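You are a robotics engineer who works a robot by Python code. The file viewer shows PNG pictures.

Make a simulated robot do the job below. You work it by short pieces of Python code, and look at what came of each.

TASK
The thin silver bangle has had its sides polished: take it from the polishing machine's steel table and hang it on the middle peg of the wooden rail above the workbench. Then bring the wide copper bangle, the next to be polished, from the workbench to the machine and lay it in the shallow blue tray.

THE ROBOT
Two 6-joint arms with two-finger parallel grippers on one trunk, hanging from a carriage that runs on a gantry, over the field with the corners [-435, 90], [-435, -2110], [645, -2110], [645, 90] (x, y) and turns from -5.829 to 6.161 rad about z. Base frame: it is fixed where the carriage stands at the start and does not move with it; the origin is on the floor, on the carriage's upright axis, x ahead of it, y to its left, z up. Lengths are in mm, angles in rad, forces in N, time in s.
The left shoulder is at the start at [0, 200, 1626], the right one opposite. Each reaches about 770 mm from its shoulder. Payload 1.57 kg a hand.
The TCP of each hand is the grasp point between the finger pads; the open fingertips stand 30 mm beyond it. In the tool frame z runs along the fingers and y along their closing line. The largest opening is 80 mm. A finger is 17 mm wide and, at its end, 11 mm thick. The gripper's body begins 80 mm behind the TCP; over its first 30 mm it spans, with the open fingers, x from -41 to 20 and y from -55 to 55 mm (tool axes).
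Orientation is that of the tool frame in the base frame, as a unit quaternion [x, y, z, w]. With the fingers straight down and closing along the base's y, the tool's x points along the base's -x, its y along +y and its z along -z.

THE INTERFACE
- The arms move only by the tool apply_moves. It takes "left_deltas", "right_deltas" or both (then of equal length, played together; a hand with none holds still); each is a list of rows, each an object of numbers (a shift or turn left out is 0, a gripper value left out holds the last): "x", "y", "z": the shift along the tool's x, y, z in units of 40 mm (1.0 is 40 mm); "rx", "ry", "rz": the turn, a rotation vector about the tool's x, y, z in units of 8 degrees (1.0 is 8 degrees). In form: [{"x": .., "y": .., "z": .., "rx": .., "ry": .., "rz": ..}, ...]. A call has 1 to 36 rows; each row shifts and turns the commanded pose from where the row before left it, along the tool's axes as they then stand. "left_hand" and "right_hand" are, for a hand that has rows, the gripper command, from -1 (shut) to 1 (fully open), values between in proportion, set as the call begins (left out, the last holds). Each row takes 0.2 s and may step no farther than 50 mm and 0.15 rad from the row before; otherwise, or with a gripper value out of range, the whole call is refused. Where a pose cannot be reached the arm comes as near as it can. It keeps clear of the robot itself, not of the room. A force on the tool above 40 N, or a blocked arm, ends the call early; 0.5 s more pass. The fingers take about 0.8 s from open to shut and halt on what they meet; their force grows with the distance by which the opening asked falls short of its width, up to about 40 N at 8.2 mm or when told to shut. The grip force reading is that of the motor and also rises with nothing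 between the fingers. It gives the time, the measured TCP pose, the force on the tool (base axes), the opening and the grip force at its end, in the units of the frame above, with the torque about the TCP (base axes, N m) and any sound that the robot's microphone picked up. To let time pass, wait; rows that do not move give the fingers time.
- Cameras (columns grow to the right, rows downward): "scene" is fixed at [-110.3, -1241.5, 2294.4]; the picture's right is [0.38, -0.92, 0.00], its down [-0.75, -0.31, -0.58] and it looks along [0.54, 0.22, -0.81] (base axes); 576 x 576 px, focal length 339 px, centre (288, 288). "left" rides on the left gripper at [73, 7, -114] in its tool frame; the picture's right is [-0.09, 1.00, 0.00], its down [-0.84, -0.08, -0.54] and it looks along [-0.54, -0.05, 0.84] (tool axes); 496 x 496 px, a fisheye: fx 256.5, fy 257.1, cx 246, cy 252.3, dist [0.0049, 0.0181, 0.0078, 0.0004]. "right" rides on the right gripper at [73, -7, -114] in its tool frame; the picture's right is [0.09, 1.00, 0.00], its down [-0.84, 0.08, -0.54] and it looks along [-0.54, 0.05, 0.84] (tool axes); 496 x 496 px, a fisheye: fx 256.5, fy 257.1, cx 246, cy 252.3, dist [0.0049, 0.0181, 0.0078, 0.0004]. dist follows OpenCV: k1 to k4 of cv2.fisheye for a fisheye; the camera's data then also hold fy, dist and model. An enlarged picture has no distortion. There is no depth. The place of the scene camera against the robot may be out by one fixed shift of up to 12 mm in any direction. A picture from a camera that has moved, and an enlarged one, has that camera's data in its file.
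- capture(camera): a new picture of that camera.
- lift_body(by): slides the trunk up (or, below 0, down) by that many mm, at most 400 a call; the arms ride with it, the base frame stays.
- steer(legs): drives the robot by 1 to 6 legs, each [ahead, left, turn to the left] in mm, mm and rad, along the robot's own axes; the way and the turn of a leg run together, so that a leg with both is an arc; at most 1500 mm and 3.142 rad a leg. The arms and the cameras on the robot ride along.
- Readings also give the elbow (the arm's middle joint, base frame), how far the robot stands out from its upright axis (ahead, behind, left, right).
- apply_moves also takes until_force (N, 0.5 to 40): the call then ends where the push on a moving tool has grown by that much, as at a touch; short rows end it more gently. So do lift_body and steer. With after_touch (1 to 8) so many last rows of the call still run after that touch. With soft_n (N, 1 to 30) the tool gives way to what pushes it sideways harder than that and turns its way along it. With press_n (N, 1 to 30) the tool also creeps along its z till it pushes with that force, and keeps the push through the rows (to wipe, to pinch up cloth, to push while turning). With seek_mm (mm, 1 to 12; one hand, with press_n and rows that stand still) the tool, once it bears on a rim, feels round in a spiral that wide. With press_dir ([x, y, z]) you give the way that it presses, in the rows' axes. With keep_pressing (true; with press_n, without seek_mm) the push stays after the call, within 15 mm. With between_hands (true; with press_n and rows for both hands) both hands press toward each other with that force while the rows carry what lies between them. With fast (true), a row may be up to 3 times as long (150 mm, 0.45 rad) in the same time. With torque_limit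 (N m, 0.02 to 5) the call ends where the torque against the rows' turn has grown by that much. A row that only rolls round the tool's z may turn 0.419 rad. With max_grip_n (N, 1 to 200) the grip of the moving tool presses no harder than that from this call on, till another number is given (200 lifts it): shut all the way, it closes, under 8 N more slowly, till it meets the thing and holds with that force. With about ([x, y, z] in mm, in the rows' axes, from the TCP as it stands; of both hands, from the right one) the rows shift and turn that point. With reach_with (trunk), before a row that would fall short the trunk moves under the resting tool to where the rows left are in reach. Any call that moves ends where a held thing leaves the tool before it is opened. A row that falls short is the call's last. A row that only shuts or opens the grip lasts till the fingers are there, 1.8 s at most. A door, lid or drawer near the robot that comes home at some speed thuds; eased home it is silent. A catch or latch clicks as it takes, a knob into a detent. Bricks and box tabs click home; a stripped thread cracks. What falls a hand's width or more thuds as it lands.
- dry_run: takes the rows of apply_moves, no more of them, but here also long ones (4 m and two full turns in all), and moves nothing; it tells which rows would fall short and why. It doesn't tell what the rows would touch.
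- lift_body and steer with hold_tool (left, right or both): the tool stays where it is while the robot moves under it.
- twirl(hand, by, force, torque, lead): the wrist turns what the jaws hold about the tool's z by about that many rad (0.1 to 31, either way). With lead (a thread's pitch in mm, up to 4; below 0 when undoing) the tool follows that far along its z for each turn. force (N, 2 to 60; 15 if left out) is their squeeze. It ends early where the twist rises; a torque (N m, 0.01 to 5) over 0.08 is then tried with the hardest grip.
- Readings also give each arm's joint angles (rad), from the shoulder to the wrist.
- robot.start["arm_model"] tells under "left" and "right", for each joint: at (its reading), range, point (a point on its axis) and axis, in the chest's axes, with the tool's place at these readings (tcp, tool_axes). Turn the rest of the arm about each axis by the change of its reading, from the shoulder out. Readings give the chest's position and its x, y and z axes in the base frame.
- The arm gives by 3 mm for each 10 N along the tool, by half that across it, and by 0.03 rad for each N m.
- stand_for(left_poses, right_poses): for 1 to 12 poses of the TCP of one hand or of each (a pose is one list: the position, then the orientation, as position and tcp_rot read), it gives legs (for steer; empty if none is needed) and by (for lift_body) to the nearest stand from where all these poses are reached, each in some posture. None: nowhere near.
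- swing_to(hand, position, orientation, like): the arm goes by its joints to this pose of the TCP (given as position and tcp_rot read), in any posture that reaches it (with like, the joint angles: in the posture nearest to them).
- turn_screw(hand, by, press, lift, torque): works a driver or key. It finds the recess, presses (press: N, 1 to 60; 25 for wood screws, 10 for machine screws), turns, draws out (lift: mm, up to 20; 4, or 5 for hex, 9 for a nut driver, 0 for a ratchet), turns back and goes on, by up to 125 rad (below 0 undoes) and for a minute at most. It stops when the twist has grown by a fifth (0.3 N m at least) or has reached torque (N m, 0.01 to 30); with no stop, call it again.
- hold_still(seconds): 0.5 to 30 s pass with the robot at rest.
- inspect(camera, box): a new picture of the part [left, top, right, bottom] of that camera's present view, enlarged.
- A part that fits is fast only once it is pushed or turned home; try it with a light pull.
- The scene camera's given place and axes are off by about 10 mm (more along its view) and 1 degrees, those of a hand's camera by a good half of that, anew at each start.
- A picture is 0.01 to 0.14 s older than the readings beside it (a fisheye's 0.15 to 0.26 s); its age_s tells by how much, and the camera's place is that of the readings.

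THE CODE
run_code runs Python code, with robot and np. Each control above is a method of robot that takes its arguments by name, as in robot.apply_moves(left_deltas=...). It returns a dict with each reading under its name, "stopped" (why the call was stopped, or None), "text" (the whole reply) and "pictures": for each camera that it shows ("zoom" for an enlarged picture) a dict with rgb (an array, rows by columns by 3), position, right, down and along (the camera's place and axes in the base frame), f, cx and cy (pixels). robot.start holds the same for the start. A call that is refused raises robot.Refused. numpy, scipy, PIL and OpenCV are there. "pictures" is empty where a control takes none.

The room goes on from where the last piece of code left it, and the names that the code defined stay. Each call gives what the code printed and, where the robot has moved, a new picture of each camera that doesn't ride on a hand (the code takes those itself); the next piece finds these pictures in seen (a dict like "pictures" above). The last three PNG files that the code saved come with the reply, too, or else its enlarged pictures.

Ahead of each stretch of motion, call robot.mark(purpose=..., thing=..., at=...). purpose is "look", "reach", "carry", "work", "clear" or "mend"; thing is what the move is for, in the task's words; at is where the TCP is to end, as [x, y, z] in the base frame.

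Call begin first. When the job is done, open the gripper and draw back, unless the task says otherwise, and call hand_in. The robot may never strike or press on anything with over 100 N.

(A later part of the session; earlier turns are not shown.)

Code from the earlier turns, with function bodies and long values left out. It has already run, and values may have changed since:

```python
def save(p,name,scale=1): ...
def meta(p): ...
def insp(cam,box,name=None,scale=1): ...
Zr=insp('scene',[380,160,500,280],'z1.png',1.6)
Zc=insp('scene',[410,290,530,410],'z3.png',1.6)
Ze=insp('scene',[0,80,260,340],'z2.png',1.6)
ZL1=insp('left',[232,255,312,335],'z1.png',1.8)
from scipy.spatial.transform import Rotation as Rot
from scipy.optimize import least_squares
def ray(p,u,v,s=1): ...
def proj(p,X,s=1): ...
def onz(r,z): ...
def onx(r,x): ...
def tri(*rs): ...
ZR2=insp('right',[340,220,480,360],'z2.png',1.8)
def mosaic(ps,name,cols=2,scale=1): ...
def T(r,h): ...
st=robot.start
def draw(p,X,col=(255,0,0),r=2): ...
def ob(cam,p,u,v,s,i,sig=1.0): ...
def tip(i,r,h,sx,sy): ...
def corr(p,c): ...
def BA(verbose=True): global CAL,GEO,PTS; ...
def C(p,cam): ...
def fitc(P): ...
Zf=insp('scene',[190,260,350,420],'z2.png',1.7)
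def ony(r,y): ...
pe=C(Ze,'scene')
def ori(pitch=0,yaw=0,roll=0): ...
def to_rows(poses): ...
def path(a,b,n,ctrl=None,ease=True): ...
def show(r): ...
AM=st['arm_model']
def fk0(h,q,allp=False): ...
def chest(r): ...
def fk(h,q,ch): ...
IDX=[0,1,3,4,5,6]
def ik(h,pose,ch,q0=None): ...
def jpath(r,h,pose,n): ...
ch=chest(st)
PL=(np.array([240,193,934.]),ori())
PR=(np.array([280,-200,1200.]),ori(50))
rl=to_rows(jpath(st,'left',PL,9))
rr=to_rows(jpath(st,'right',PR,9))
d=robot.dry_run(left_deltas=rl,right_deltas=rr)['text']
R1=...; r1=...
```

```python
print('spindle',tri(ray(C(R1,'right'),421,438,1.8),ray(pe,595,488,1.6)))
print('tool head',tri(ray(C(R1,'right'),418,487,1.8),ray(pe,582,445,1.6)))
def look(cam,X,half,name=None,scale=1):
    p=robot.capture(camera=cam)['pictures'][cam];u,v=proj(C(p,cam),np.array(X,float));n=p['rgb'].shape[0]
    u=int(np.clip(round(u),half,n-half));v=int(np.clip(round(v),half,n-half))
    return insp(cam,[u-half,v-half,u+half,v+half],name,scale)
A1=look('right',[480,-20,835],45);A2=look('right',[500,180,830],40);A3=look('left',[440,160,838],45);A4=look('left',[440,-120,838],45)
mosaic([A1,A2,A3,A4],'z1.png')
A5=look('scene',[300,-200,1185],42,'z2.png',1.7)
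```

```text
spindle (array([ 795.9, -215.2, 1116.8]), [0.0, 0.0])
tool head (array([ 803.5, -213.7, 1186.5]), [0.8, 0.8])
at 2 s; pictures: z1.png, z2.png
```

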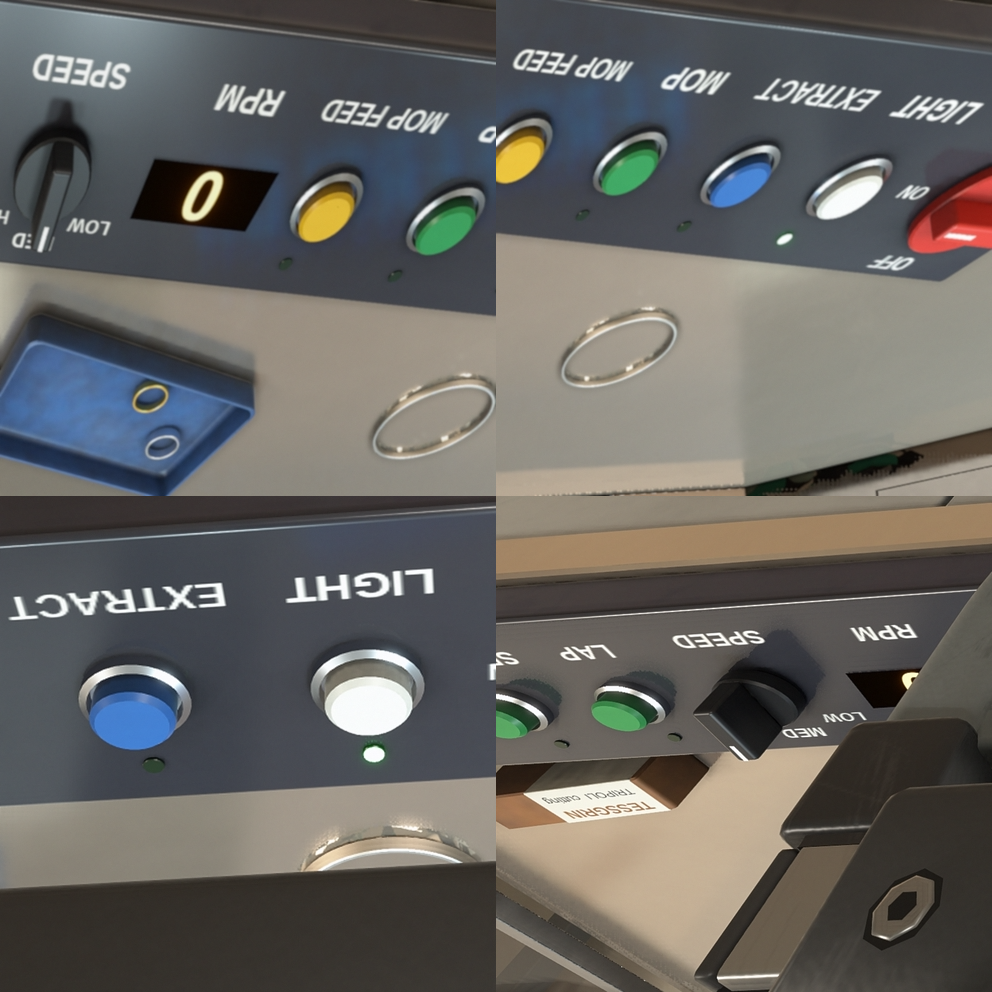

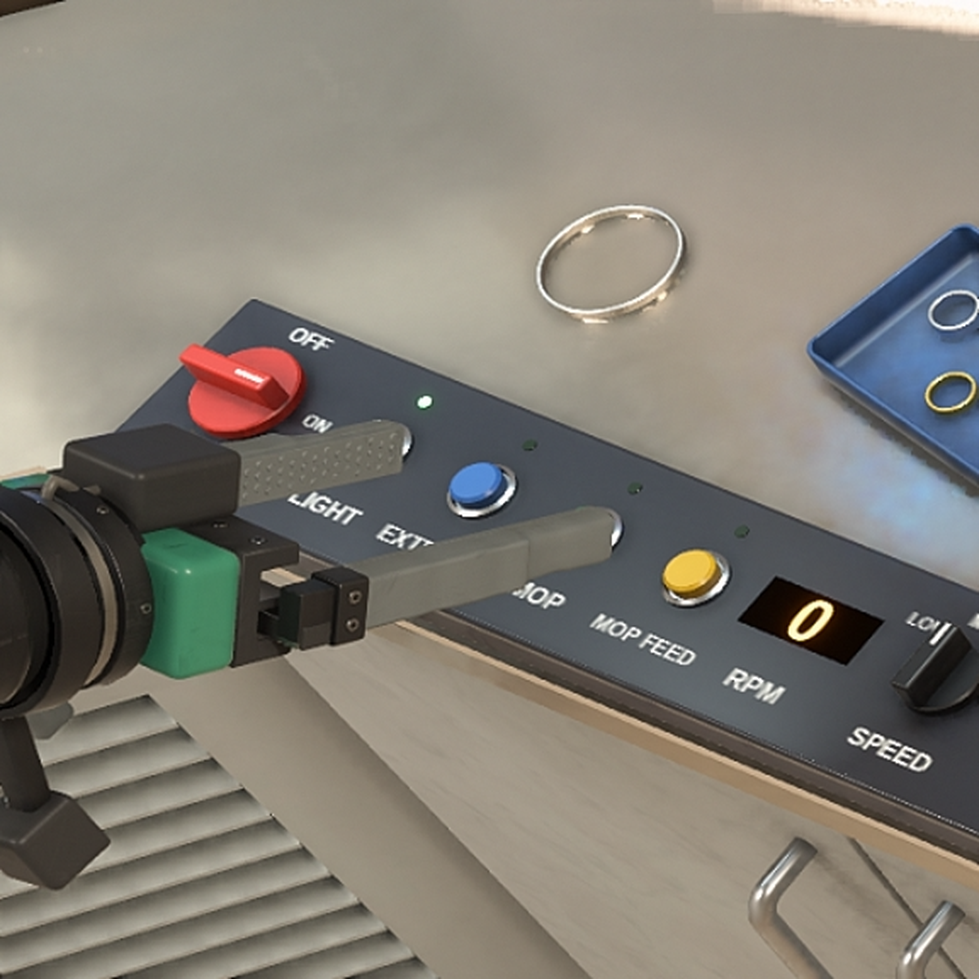

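```python
for i,uv in dict(d1=(247,231),d2=(130,217),d3=(279,173),d4=(158,159),lampY=(286,264),gring=(150,399),sring=(162,447)).items(): ob('right',A1,*uv,1,i,2)
for i,uv in dict(lampE=(684-496,226),lampL=(785-496,239),bangle=(619-496,352)).items(): ob('right',A2,*uv,1,i,2)
ob('left',A3,153,765-496,1,'lampE',2);ob('left',A3,373,754-496,1,'lampL',2);ob('left',A4,675-496,738-496,1,'lampLap',2);ob('left',A4,846-496,673-496,1,'d4',2)
ob('scene',A5,425,402,1.7,'lampL',1.5);ob('scene',A5,530,445,1.7,'lampE',1.5)
tip('r1a',r1,'right',1,1);ob('scene',A5,403,471,1.7,'r1a',3)
s=BA()
p=C(A3,'left');print('main handle',tri(ray(C(A5,'scene'),186,352,1.7),ray(C(ZR2,'right'),718,348,1.8)))
r=robot.steer(legs=[[323,1.5,0]]);show(r);r2=r
B1=look('left',PTS['bangle'],60,'z1.png',1.8);B2=look('right',PTS['bangle'],25,'z2.png',1.8)
```

```text
cost 15.258732433050405 100 geo [ 1.442 -0.096]
scene [  2.4   3.8  18.7 -14.7 -10.  -12.7] [5.3 5.5 7.3 3.5 3.  3.2]
left [-1.8  2.5  1.   3.9  2.6  2.8] [0.5 0.6 0.9 3.1 2.6 1.4]
right [-1.2 -0.   3.2 -2.5 -6.   8.3] [0.4 0.5 0.8 3.2 2.3 1. ]
bangle [562.1 192.2 816.4] [1.4 0.9 2.1]
d1 [440.3 -19.3 837.6] [0.7 0.4 1.3]
d2 [440.1 -78.9 837.5] [0.7 0.5 1.4]
d3 [414.8 -19.5 837.5] [0.7 0.4 1.3]
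d4 [414.6 -78.9 837.6] [0.7 0.5 1.4]
gring [560.6 -10.7 820.9] [1.4 0.8 2. ]
lampE [453.8 130.8 837.6] [0.8 0.5 1.4]
lampL [454.  191.1 838. ] [0.8 0.6 1.4]
lampLap [ 453.1 -188.8  837.5] [1.  1.  1.5]
lampY [453.4  10.6 837.6] [0.7 0.5 1.4]
pc [369.3 309.6 836.5] [1.4 2.6 3.1]
sring [599.3  17.1 822.7] [1.2 0.7 1.9]
tfl [637.4  37.5 833.2] [1.9 1.3 1.9]
tfr [ 602.5 -123.2  833.3] [2.  1.4 1.9]
tnl [550.1  55.9 833.1] [1.6 1.1 1.9]
tnr [ 516.  -105.8  833.3] [1.4 1.1 1.9]
main handle (array([422.7, 283.5, 864.8]), [0.2, 0.2])
stopped stopped in leg 1: the robot was blocked (head on something outside, ahead, 1.84 m up); the commanded pose is now the measured one
time_s 9.6
left_position [534.9, 188.9, 944.7]
left_tcp_rot [0.007, 1.0, 0.0, -0.001]
left_wrist_force [0.3, -0.2, -0.6]
left_moment [-0.04, 0.0, -0.03]
left_opening 80.0
left_finger_force 0.1
left_joint angles [-0.03, 0.157, 0.0, 0.73, 0.0, -0.887, 0.03]
left_elbow [373.5, 194.5, 1344.0]
right_position [568.9, -204.5, 1211.3]
right_tcp_rot [0.008, 0.907, -0.004, 0.422]
right_wrist_force [0.4, 0.6, 0.3]
right_moment [0.0, -0.01, 0.03]
right_opening 79.8
right_finger_force 0.0
right_joint angles [-0.01, -0.546, 0.0, 2.232, -0.016, -0.813, 0.019]
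right_elbow [158.9, -201.2, 1363.3]
the head leant on something, up to 48 N 
trunk travel left (down, up) [-638.0, -2.0]
robot x, y, heading [293.1, 0.6, -0.011]
stands out [309.0, 184.0, 264.0, 263.0]
chest position [291.8, -1.3, 1639.1]
chest axes [[0.9999, -0.0141, 0.0], [0.0141, 0.9999, 0.0], [0.0, 0.0, 1.0]]
hardest press of base, trunk or arm so far 48 N
stops so far 1
stopped in leg 1 the robot was blocked (head on something outside, ahead, 1.84 m up); the commanded pose is now the measured one
at 10 s; hardest press of base, trunk or arm so far: 48 N; pictures: scene, z1.png, z2.png
```

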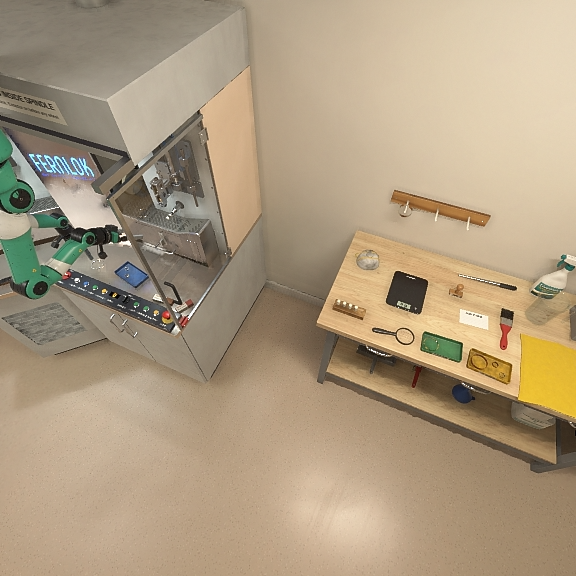

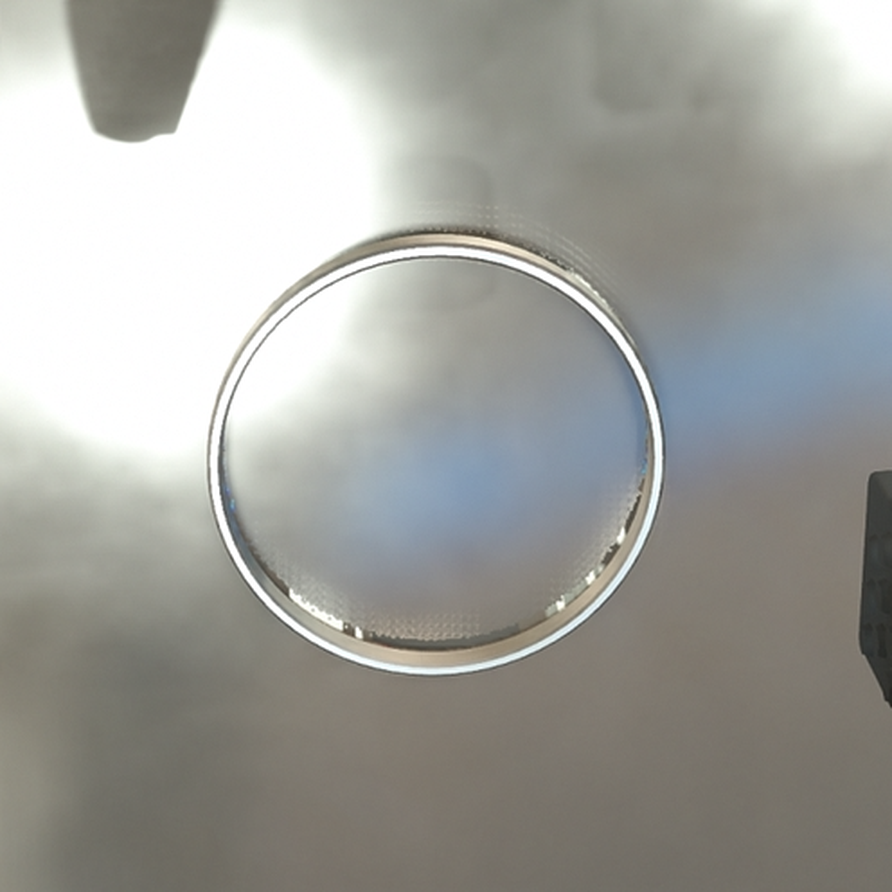

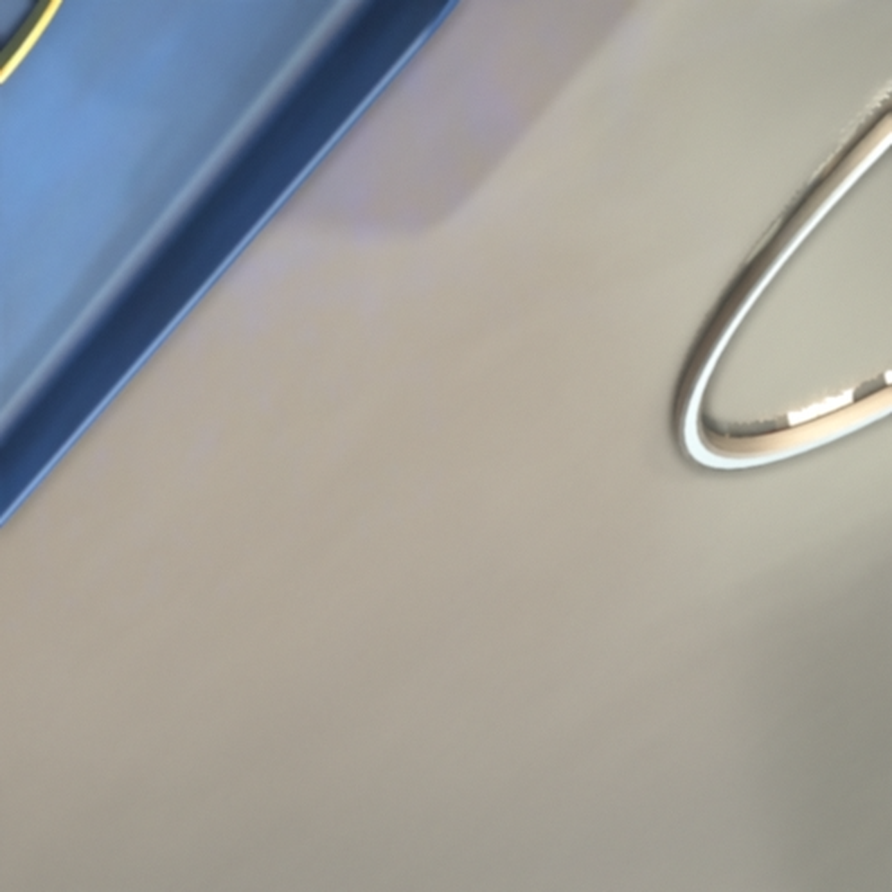

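```python
print(r['text'])
_=insp('scene',[0,60,180,240],'z1.png',1.7)
R2=robot.capture(camera='right')['pictures']['right'];save(R2,'z2.png',1.8)
p=C(B1,'left')
P=np.array([onz(ray(p,*uv,1.8),816.4) for uv in((440,251),(214,465),(657,455),(435,671))]);print(P,fitc(P))
```

```text
time_s: 9.6
left_position: [534.9, 188.9, 944.7]
left_tcp_rot: [0.007, 1.0, 0.0, -0.001]
left_wrist_force: [0.3, -0.2, -0.6]
left_moment: [-0.04, 0.0, -0.03]
left_opening: 80.0
left_finger_force: 0.1
left_joint angles: [-0.03, 0.157, 0.0, 0.73, 0.0, -0.887, 0.03]
left_elbow: [373.5, 194.5, 1344.0]
right_position: [568.9, -204.5, 1211.3]
right_tcp_rot: [0.008, 0.907, -0.004, 0.422]
right_wrist_force: [0.4, 0.6, 0.3]
right_moment: [0.0, -0.01, 0.03]
right_opening: 79.8
right_finger_force: 0.0
right_joint angles: [-0.01, -0.546, 0.0, 2.232, -0.016, -0.813, 0.019]
right_elbow: [158.9, -201.2, 1363.3]
the head leant on something, up to 48 N
trunk travel left (down, up): [-638.0, -2.0]
robot x, y, heading: [293.1, 0.6, -0.011]
stands out: [309.0, 184.0, 264.0, 263.0]
chest position: [291.8, -1.3, 1639.1]
chest axes: [[0.9999, -0.0141, 0.0], [0.0141, 0.9999, 0.0], [0.0, 0.0, 1.0]]
hardest press of base, trunk or arm so far: 48 N
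stops so far: 1
stopped in leg 1: the robot was blocked (head on something outside, ahead, 1.84 m up); the commanded pose is now the measured one
[[530.607 195.518 816.4  ]
 [557.717 159.962 816.4  ]
 [563.188 224.266 816.4  ]
 [595.014 188.893 816.4  ]] (array([562.781, 191.916,  32.364]), array([32.353, 32.353, 32.363, 32.375, 32.375]))
at 10 s; hardest press of base, trunk or arm so far: 48 N; pictures: z1.png, z2.png
```

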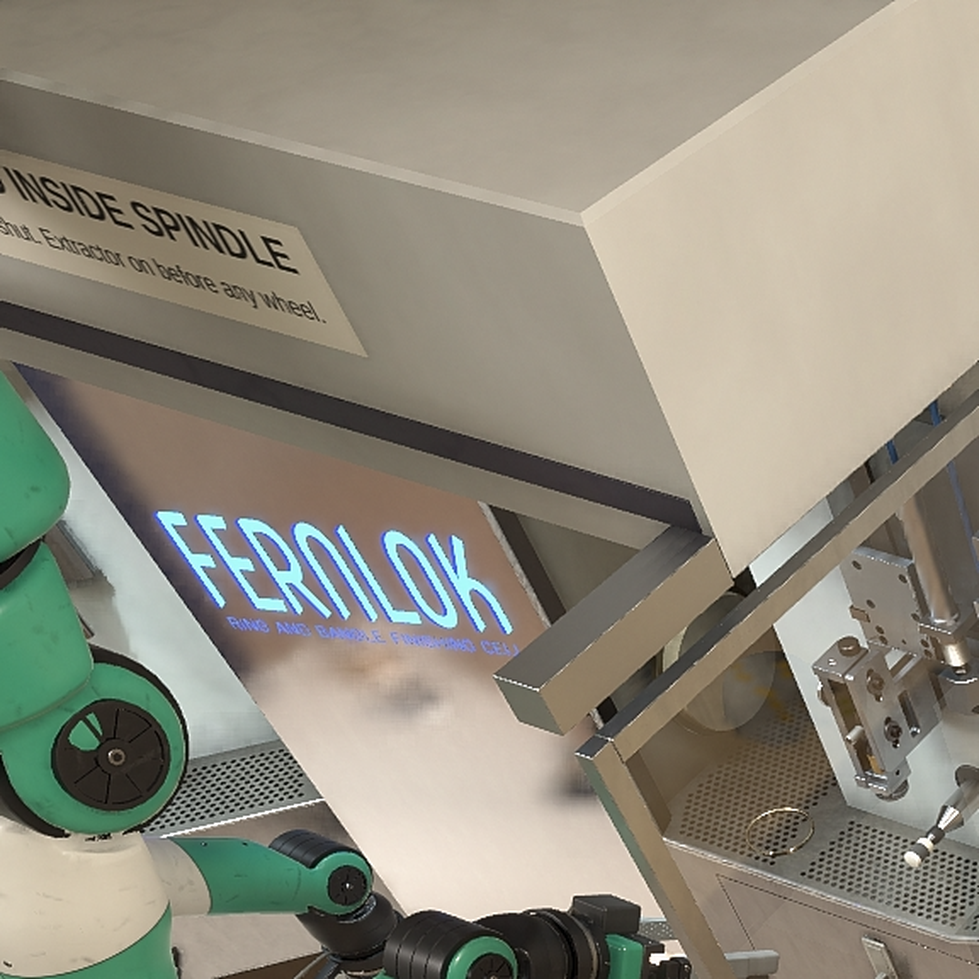

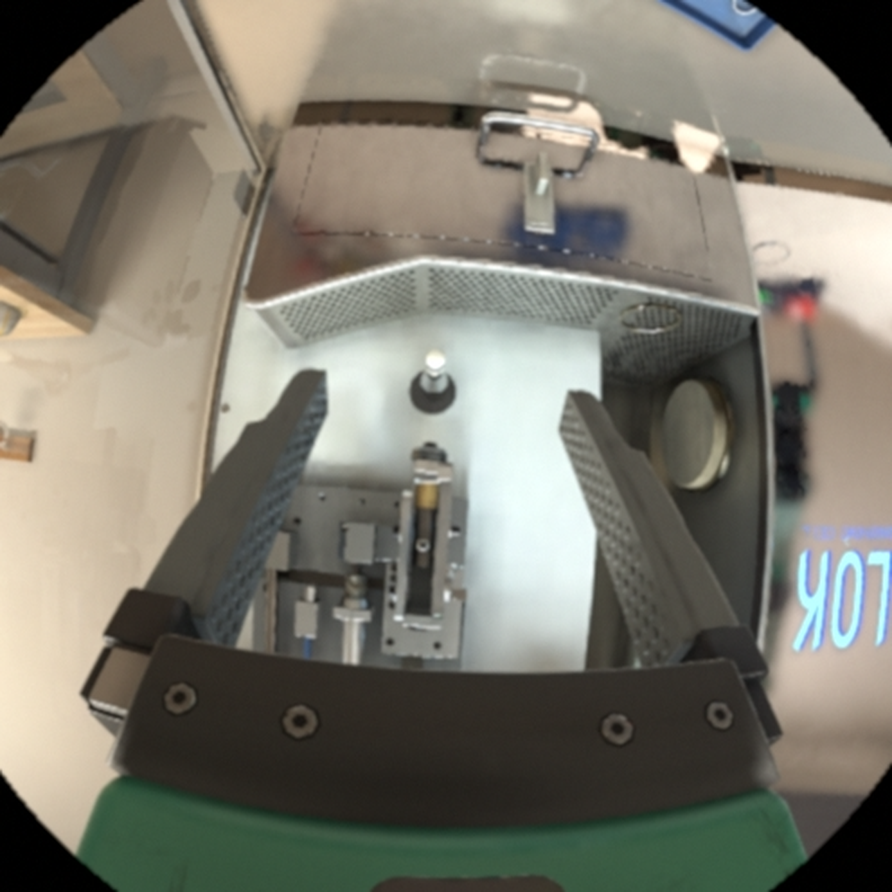

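```python
robot.mark(purpose='mend',thing='thin silver bangle',at=[450,191,945])
r=robot.steer(legs=[[-83,0,0.011]]);show(r)
ch=chest(r)
for pt in(0,3,5):
    print(pt,[(z,)+tuple(ik('left',(np.array([562.6,192,z]),ori(pt)),ch)[0][[1,3,5]].round(2).tolist()) for z in range(970,1030,2) if ik('left',(np.array([562.6,192,z]),ori(pt)),ch)[1]<0.1])
```

```text
stopped None
time_s 10.9
left_position [452.3, 191.7, 945.6]
left_tcp_rot [0.003, 1.0, 0.001, 0.0]
left_wrist_force [0.2, 0.3, 0.2]
left_moment [-0.01, 0.02, 0.03]
left_opening 80.0
left_finger_force 0.1
left_joint angles [-0.03, 0.157, 0.0, 0.726, 0.0, -0.885, 0.03]
left_elbow [290.9, 197.3, 1345.4]
right_position [489.8, -202.4, 1211.7]
right_tcp_rot [0.007, 0.907, -0.004, 0.422]
right_wrist_force [0.1, 0.5, -0.3]
right_moment [0.04, -0.03, 0.0]
right_opening 79.8
right_finger_force 0.1
right_joint angles [-0.01, -0.546, 0.0, 2.232, -0.017, -0.813, 0.021]
right_elbow [79.0, -197.3, 1362.5]
trunk travel left (down, up) [-638.0, -2.0]
robot x, y, heading [209.6, 2.6, -0.008]
stands out [309.0, 184.0, 265.0, 263.0]
chest position [209.6, 0.2, 1639.4]
chest axes [[1.0, -0.0074, 0.0], [0.0074, 1.0, 0.0], [0.0, 0.0, 1.0]]
hardest press of base, trunk or arm so far 48 N
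stops so far 1
0 [(1002, 0.57, 0.32, -0.88), (1004, 0.53, 0.42, -0.94)]
3 [(994, 0.51, 0.4, -0.85), (996, 0.48, 0.46, -0.89), (998, 0.46, 0.51, -0.92), (1000, 0.44, 0.55, -0.95)]
5 [(988, 0.49, 0.38, -0.79), (990, 0.46, 0.45, -0.83), (992, 0.44, 0.51, -0.86), (994, 0.43, 0.55, -0.89), (996, 0.41, 0.59, -0.91), (998, 0.4, 0.62, -0.93), (1000, 0.39, 0.65, -0.95)]
at 11 s; hardest press of base, trunk or arm so far: 48 N; pictures: scene
```

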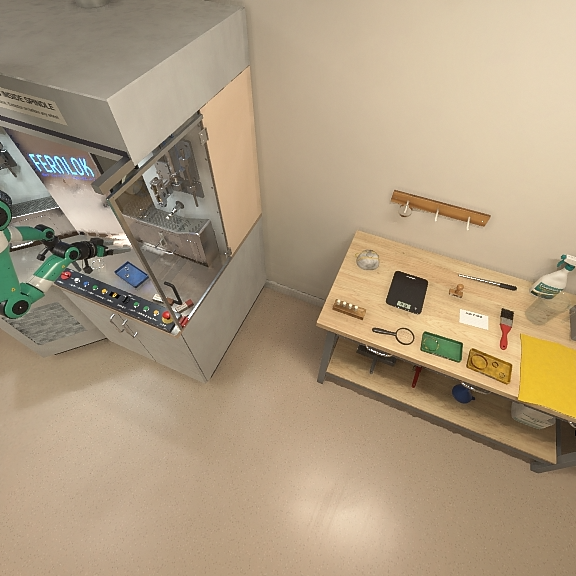

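```python
robot.mark(purpose='reach',thing='thin silver bangle',at=[561,192,843])
def brief(r,hs=('left','right')):
    print('stopped',r['stopped'],'t',r['time_s'],'base',r['robot x, y, heading'],'chest',r['chest position'],'out',r['stands out'])
    for h in hs: print(h,r[h+'_position'],r[h+'_tcp_rot'],'F',r[h+'_wrist_force'],'open',r[h+'_opening'],'grip',r[h+'_finger_force'],'q',r[h+'_joint angles'])
    for l in r['text'].split('\n'):
        if not l.startswith(('time_s','left','right','trunk travel','robot x','stands out','chest')): print('  |',l)
rl=to_rows(jpath(r,'left',(np.array([561.2,192,997.]),ori(3)),5))
d=robot.dry_run(left_deltas=rl)['text'];print(d)
if 'every row' in d:
    r=robot.apply_moves(left_deltas=rl);brief(r,['left'])
    if not r['stopped']:
        r=robot.lift_body(by=867-r['left_position'][2]);brief(r)
        B3=look('left',PTS['bangle'],85,'z1.png',1.8);r3=r
```

```text
every row is in reach
stopped None t 12.6 base [209.4, 2.6, -0.008] chest [209.3, 0.2, 1639.4] out [386.0, 184.0, 263.0, 263.0]
left [560.5, 192.7, 1000.0] [0.001, 1.0, -0.001, 0.026] F [0.7, 0.5, 0.3] open 80.0 grip 0.0 q [-0.012, 0.428, 0.0, 0.585, 0.002, -0.96, 0.019]
  | hardest press of base, trunk or arm so far: 48 N
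  | stops so far: 1
stopped None t 14.8 base [209.4, 2.6, -0.008] chest [209.0, 0.6, 1505.0] out [387.0, 184.0, 263.0, 263.0]
left [560.3, 192.0, 867.7] [0.0, 1.0, -0.001, 0.028] F [1.1, 0.7, 0.1] open 80.0 grip 0.0 q [-0.012, 0.429, 0.0, 0.581, 0.0, -0.956, 0.019]
right [488.7, -201.2, 1079.7] [0.006, 0.907, -0.004, 0.421] F [0.3, -0.8, 0.1] open 79.8 grip 0.0 q [-0.01, -0.546, 0.0, 2.234, -0.017, -0.815, 0.021]
  | hardest press of base, trunk or arm so far: 48 N
  | stops so far: 1
at 15 s; hardest press of base, trunk or arm so far: 48 N; pictures: scene, z1.png
```

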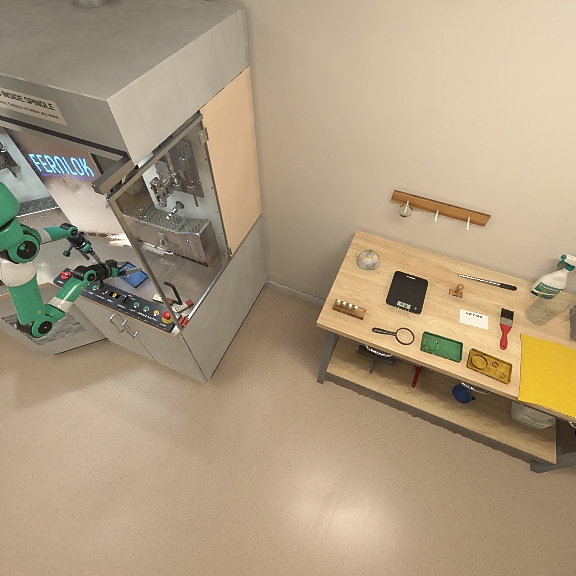

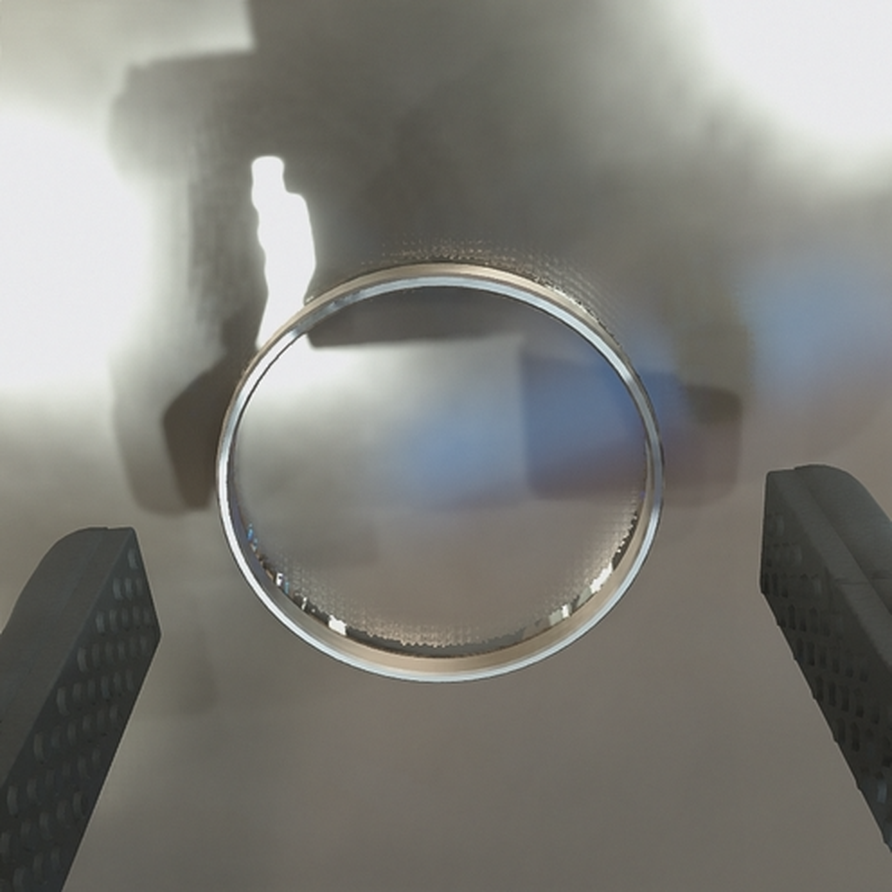

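```python
for z in(813,815,816.5,818,820):
    o=[]
    for pic,uvs in((ZL1,((450,269),(220,445),(662,425),(432,594))),(B1,((440,251),(214,465),(657,455),(435,671))),(B3,((445,282),(224,485),(655,470),(440,677)))):
        p=C(pic,'left');o.append(fitc(np.array([onz(ray(p,*uv,1.8),z) for uv in uvs]))[0])
    print(z,*o)
t,R=T(r,'left');print(t+R@[0,0,30])
```

```text
813 [566.293 192.278  32.328] [564.142 191.884  32.815] [566.456 191.4    32.783]
815 [564.453 192.156  32.113] [563.341 191.903  32.55 ] [565.475 191.479  32.385]
816.5 [563.073 192.065  31.951] [562.741 191.917  32.35 ] [564.739 191.539  32.086]
818 [561.693 191.974  31.79 ] [562.141 191.931  32.151] [564.002 191.599  31.787]
820 [559.853 191.852  31.575] [561.34  191.95   31.886] [563.021 191.678  31.388]
[561.979 191.94  837.747]
at 15 s; hardest press of base, trunk or arm so far: 48 N; pictures: none, as the robot has not moved
```

```python
r=robot.lift_body(by=843.0-r['left_position'][2],until_force=4);brief(r,['left'])
B4=look('left',PTS['bangle'],100,'z1.png',1.8)
B5=look('scene',PTS['bangle'],20,'z2.png',1.5)
```

```text
stopped None t 17.1 base [209.4, 2.6, -0.008] chest [208.5, -0.4, 1482.2] out [387.0, 184.0, 263.0, 263.0]
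left [560.7, 192.2, 842.5] [0.0, 1.0, -0.001, 0.027] F [-0.6, -0.5, 1.0] open 80.0 grip 0.0 q [-0.012, 0.429, 0.0, 0.579, 0.0, -0.956, 0.019]
  | hardest press of base, trunk or arm so far: 48 N
  | stops so far: 1
at 17 s; hardest press of base, trunk or arm so far: 48 N; pictures: scene, z1.png, z2.png
```

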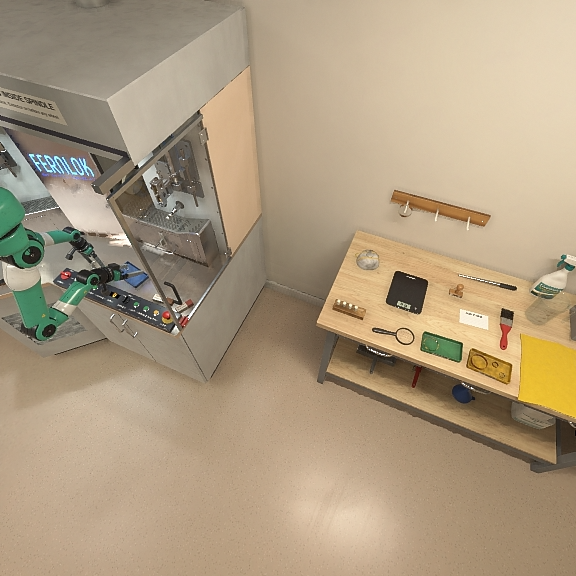

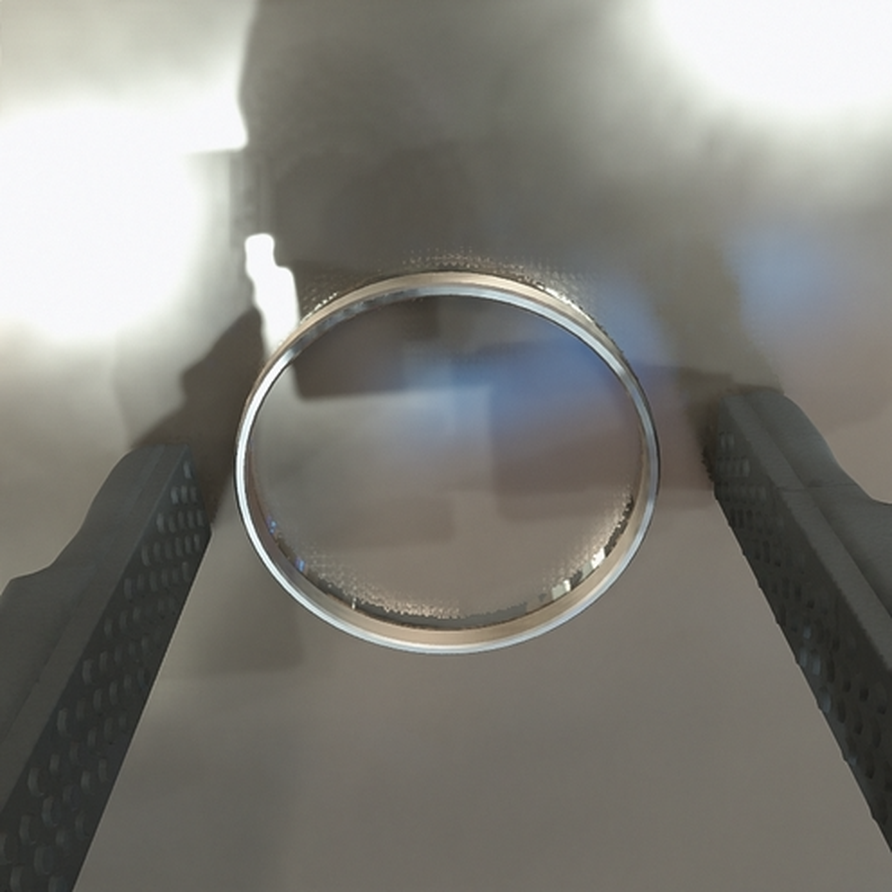

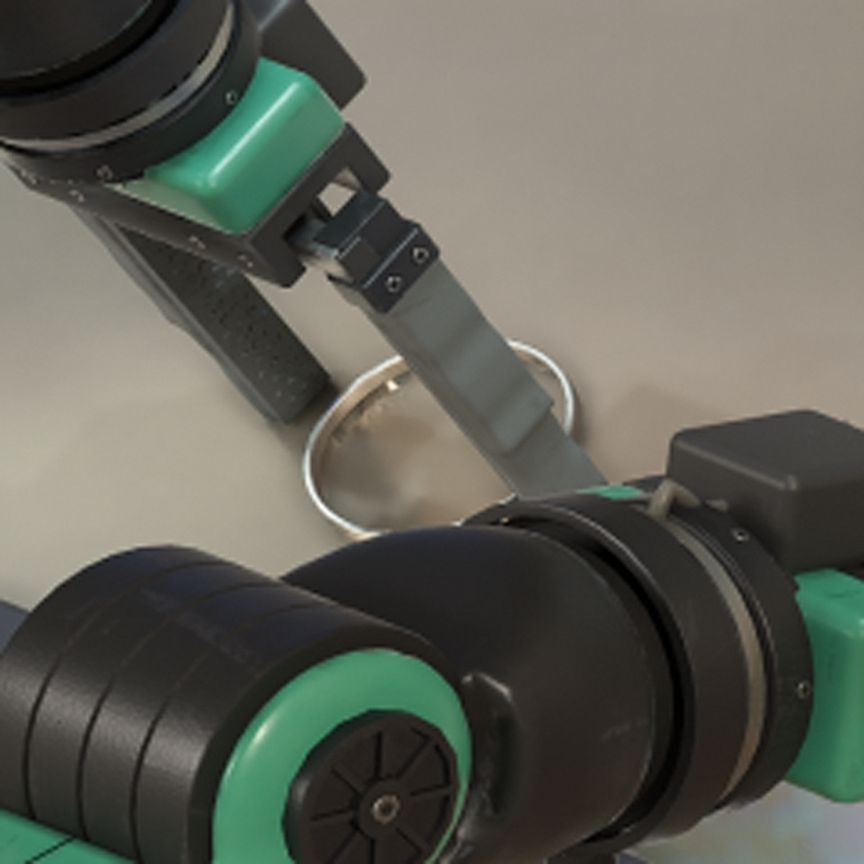

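```python
r=robot.apply_moves(left_deltas=[{}],left_hand=-1,max_grip_n=12);brief(r,['left'])
B6=look('left',PTS['bangle'],100,'z1.png',1.8);r6=r
```

```text
stopped None t 18.6 base [209.4, 2.6, -0.008] chest [208.5, -0.4, 1482.1] out [387.0, 184.0, 264.0, 263.0]
left [560.8, 192.2, 842.6] [0.0, 1.0, 0.0, 0.027] F [-0.3, 0.1, 0.3] open 66.1 grip 11.3 q [-0.014, 0.431, 0.0, 0.579, -0.002, -0.956, 0.021]
  | hardest press of base, trunk or arm so far: 48 N
  | stops so far: 1
at 19 s; hardest press of base, trunk or arm so far: 48 N; pictures: scene, z1.png
```

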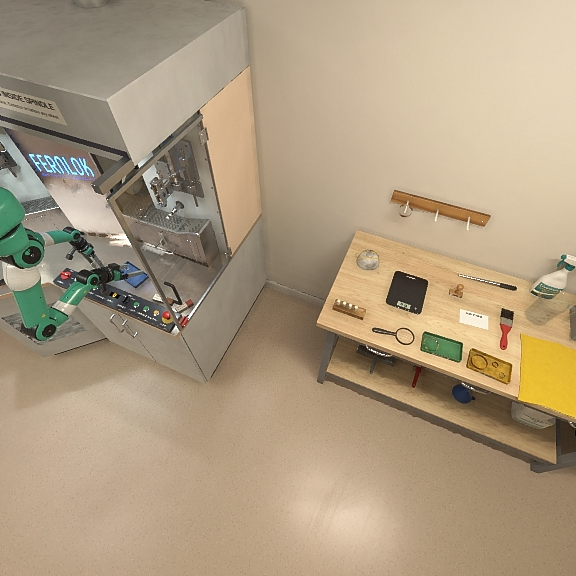

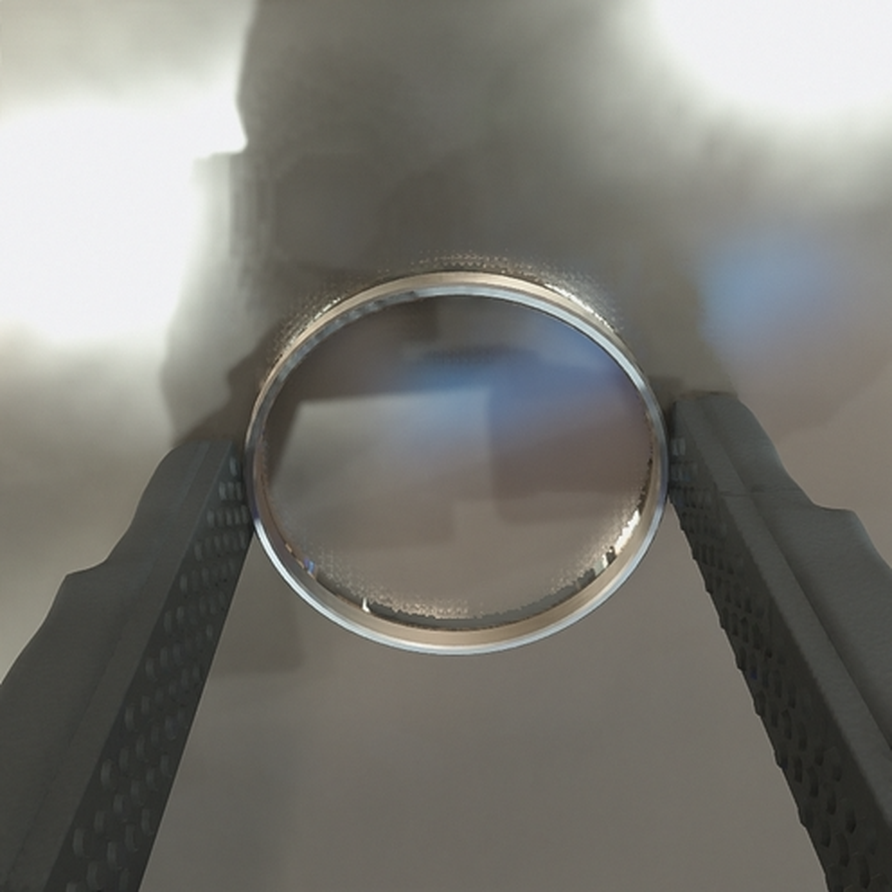

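```python
robot.mark(purpose='carry',thing='thin silver bangle',at=[1227,-1412,1172])
r=robot.lift_body(by=25);brief(r,['left'])
pp=jpath(r,'left',(np.array([555,198,1185.]),ori(93,-0.45)),16)
for p_,R_ in pp: print(p_.round(),(p_+R_@[33,0,30]).round(),(p_+R_@[-33,0,30]).round(),(p_+R_@[95,0,-114]).round())
rl=to_rows(pp);print(max(np.linalg.norm([w['rx'],w['ry'],w['rz']]) for w in rl)*np.radians(8))
print(robot.dry_run(left_deltas=rl)['text'])
t,R=T(r,'left');_=look('left',t+R@[0,0,27],100,'z1.png',1.5)
```

```text
stopped None t 19.6 base [209.4, 2.6, -0.008] chest [209.6, 0.4, 1506.4] out [387.0, 184.0, 264.0, 263.0]
left [559.9, 193.5, 866.0] [0.0, 1.0, 0.0, 0.027] F [0.1, -0.9, 0.1] open 66.0 grip 10.7 q [-0.014, 0.429, 0.0, 0.583, -0.002, -0.958, 0.021]
  | hardest press of base, trunk or arm so far: 48 N
  | stops so far: 1
[560. 194. 866.] [529. 194. 834.] [594. 194. 838.] [459. 194. 975.]
[567. 194. 865.] [537. 194. 832.] [603. 194. 839.] [460. 194. 968.]
[575. 194. 866.] [547. 194. 830.] [612. 194. 842.] [460. 194. 961.]
[583. 195. 869.] [559. 195. 831.] [623. 195. 849.] [462. 195. 954.]
[592. 196. 875.] [572. 195. 835.] [634. 196. 859.] [463. 195. 948.]
[601. 196. 885.] [585. 196. 844.] [644. 196. 874.] [464. 196. 944.]
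[608. 197. 901.] [597. 197. 858.] [652. 197. 894.] [466. 196. 943.]
[613. 197. 921.] [608. 197. 877.] [658. 198. 920.] [467. 197. 946.]
[615. 198. 947.] [615. 198. 902.] [660. 198. 951.] [467. 197. 953.]
[614. 198. 977.] [620. 198. 932.] [658. 199. 987.] [467. 198. 964.]
[ 610.  199. 1009.] [622. 199. 966.] [ 652.  199. 1025.] [465. 198. 978.]
[ 604.  199. 1043.] [ 620.  199. 1002.] [ 644.  199. 1064.] [463. 198. 996.]
[ 595.  199. 1078.] [ 615.  199. 1038.] [ 632.  199. 1102.] [ 460.  199. 1015.]
[ 585.  199. 1110.] [ 609.  198. 1073.] [ 619.  199. 1138.] [ 457.  199. 1034.]
[ 574.  198. 1139.] [ 601.  198. 1104.] [ 606.  198. 1170.] [ 453.  199. 1053.]
[ 564.  198. 1165.] [ 594.  198. 1131.] [ 594.  198. 1197.] [ 449.  199. 1070.]
[ 555.  198. 1185.] [ 587.  198. 1154.] [ 583.  198. 1220.] [ 446.  199. 1084.]
0.12558910203313445
every row is in reach
at 20 s; hardest press of base, trunk or arm so far: 48 N; pictures: scene, z1.png
```

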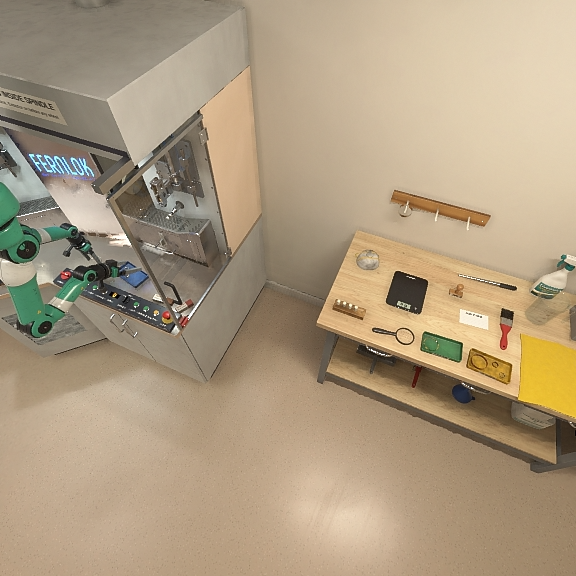

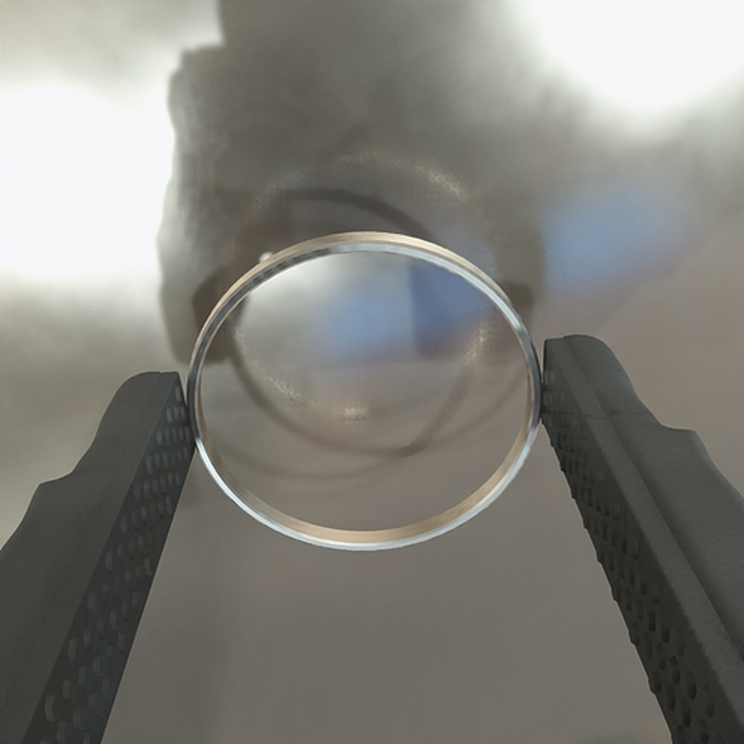

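```python
r=robot.apply_moves(left_deltas=rl);brief(r)
t,R=T(r,'left');_=look('left',t+R@[0,0,27],100,'z1.png',1.5)
D1=look('scene',t,25,'z2.png',1.5);r7=r
pr=C(Zr,'scene');pf=C(Zf,'scene');pe=C(Ze,'scene')
for uv in((455,163),(808,291)): print('skirting',onz(ray(pf,*uv,1.7),0))
print(onx(ray(pr,447,377,1.6),1297),onz(ray(C(Zc,'scene'),534,549,1.6),915))
print('table corner',onz(ray(pe,628,912,1.6),812),'door handle',tri(ray(pe,586,720,1.6),ray(C(R1,'right'),88,402,1.8)))
```

```text
stopped stopped in row 8 (left hand): the held thing left the tool; the commanded pose is now the measured one t 21.7 base [209.4, 2.6, -0.008] chest [209.6, 0.4, 1506.4] out [433.0, 184.0, 263.0, 263.0]
left [615.9, 199.1, 937.7] [-0.003, 0.925, 0.0, 0.379] F [-0.8, -0.9, -0.2] open 54.0 grip 0.1 q [-0.002, 0.003, 0.0, 1.25, -0.016, -0.475, 0.024]
right [488.5, -200.1, 1079.3] [0.007, 0.907, -0.004, 0.422] F [-0.1, -1.1, -0.2] open 79.8 grip 0.1 q [-0.01, -0.546, 0.0, 2.234, -0.017, -0.815, 0.021]
  | hardest press of base, trunk or arm so far: 48 N
  | stops so far: 1
  | stopped in row 8 (left hand): the held thing left the tool; the commanded pose is now the measured one
skirting [1288.679 -429.401    0.   ]
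skirting [1286.232 -933.056    0.   ]
[ 1297.    -1409.229  1176.548] [  739.748 -1763.764   915.   ]
table corner [ 360.994 -463.438  812.   ] door handle (array([ 437. , -466.6, 1160.2]), [0.3, 0.3])
at 24 s; hardest press of base, trunk or arm so far: 48 N; pictures: scene, z1.png, z2.png
```

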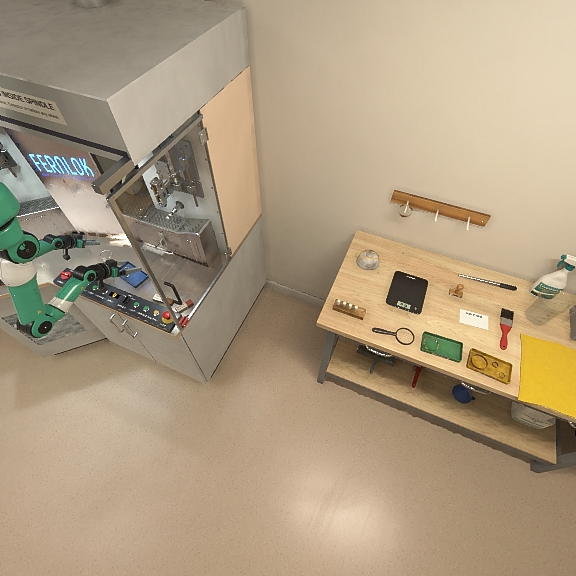

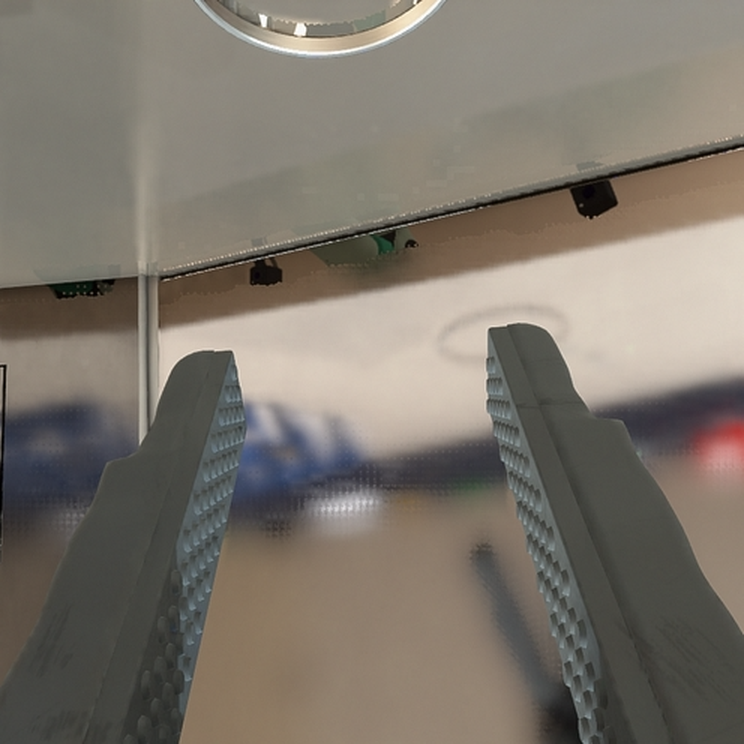

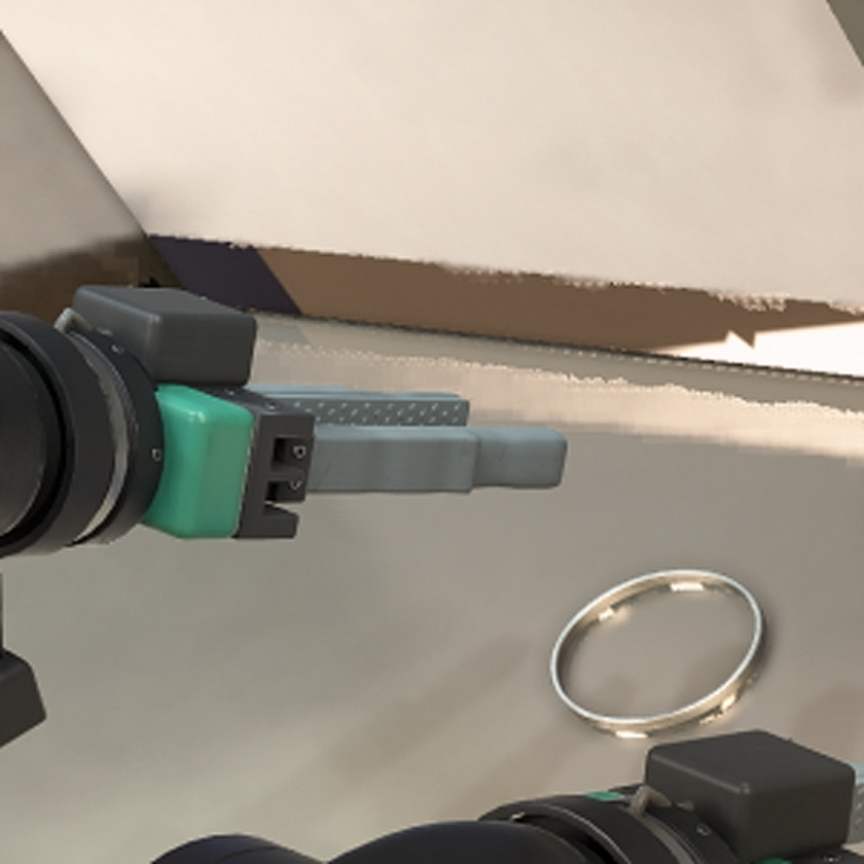

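```python
X=onz(ray(C(D1,'scene'),657,647,1.5),817);print(X)
E1=look('left',X,62,'z1.png',1.8)
E2=look('right',X,30,'z2.png',1.8)
F1=insp('left',[165,195,225,255]);F2=insp('left',[275,190,335,250]);mosaic([F1,F2],'z3.png',2,1.5)
```

```text
[637.622 195.41  817.   ]
at 25 s; hardest press of base, trunk or arm so far: 48 N; pictures: z1.png, z2.png, z3.png
```

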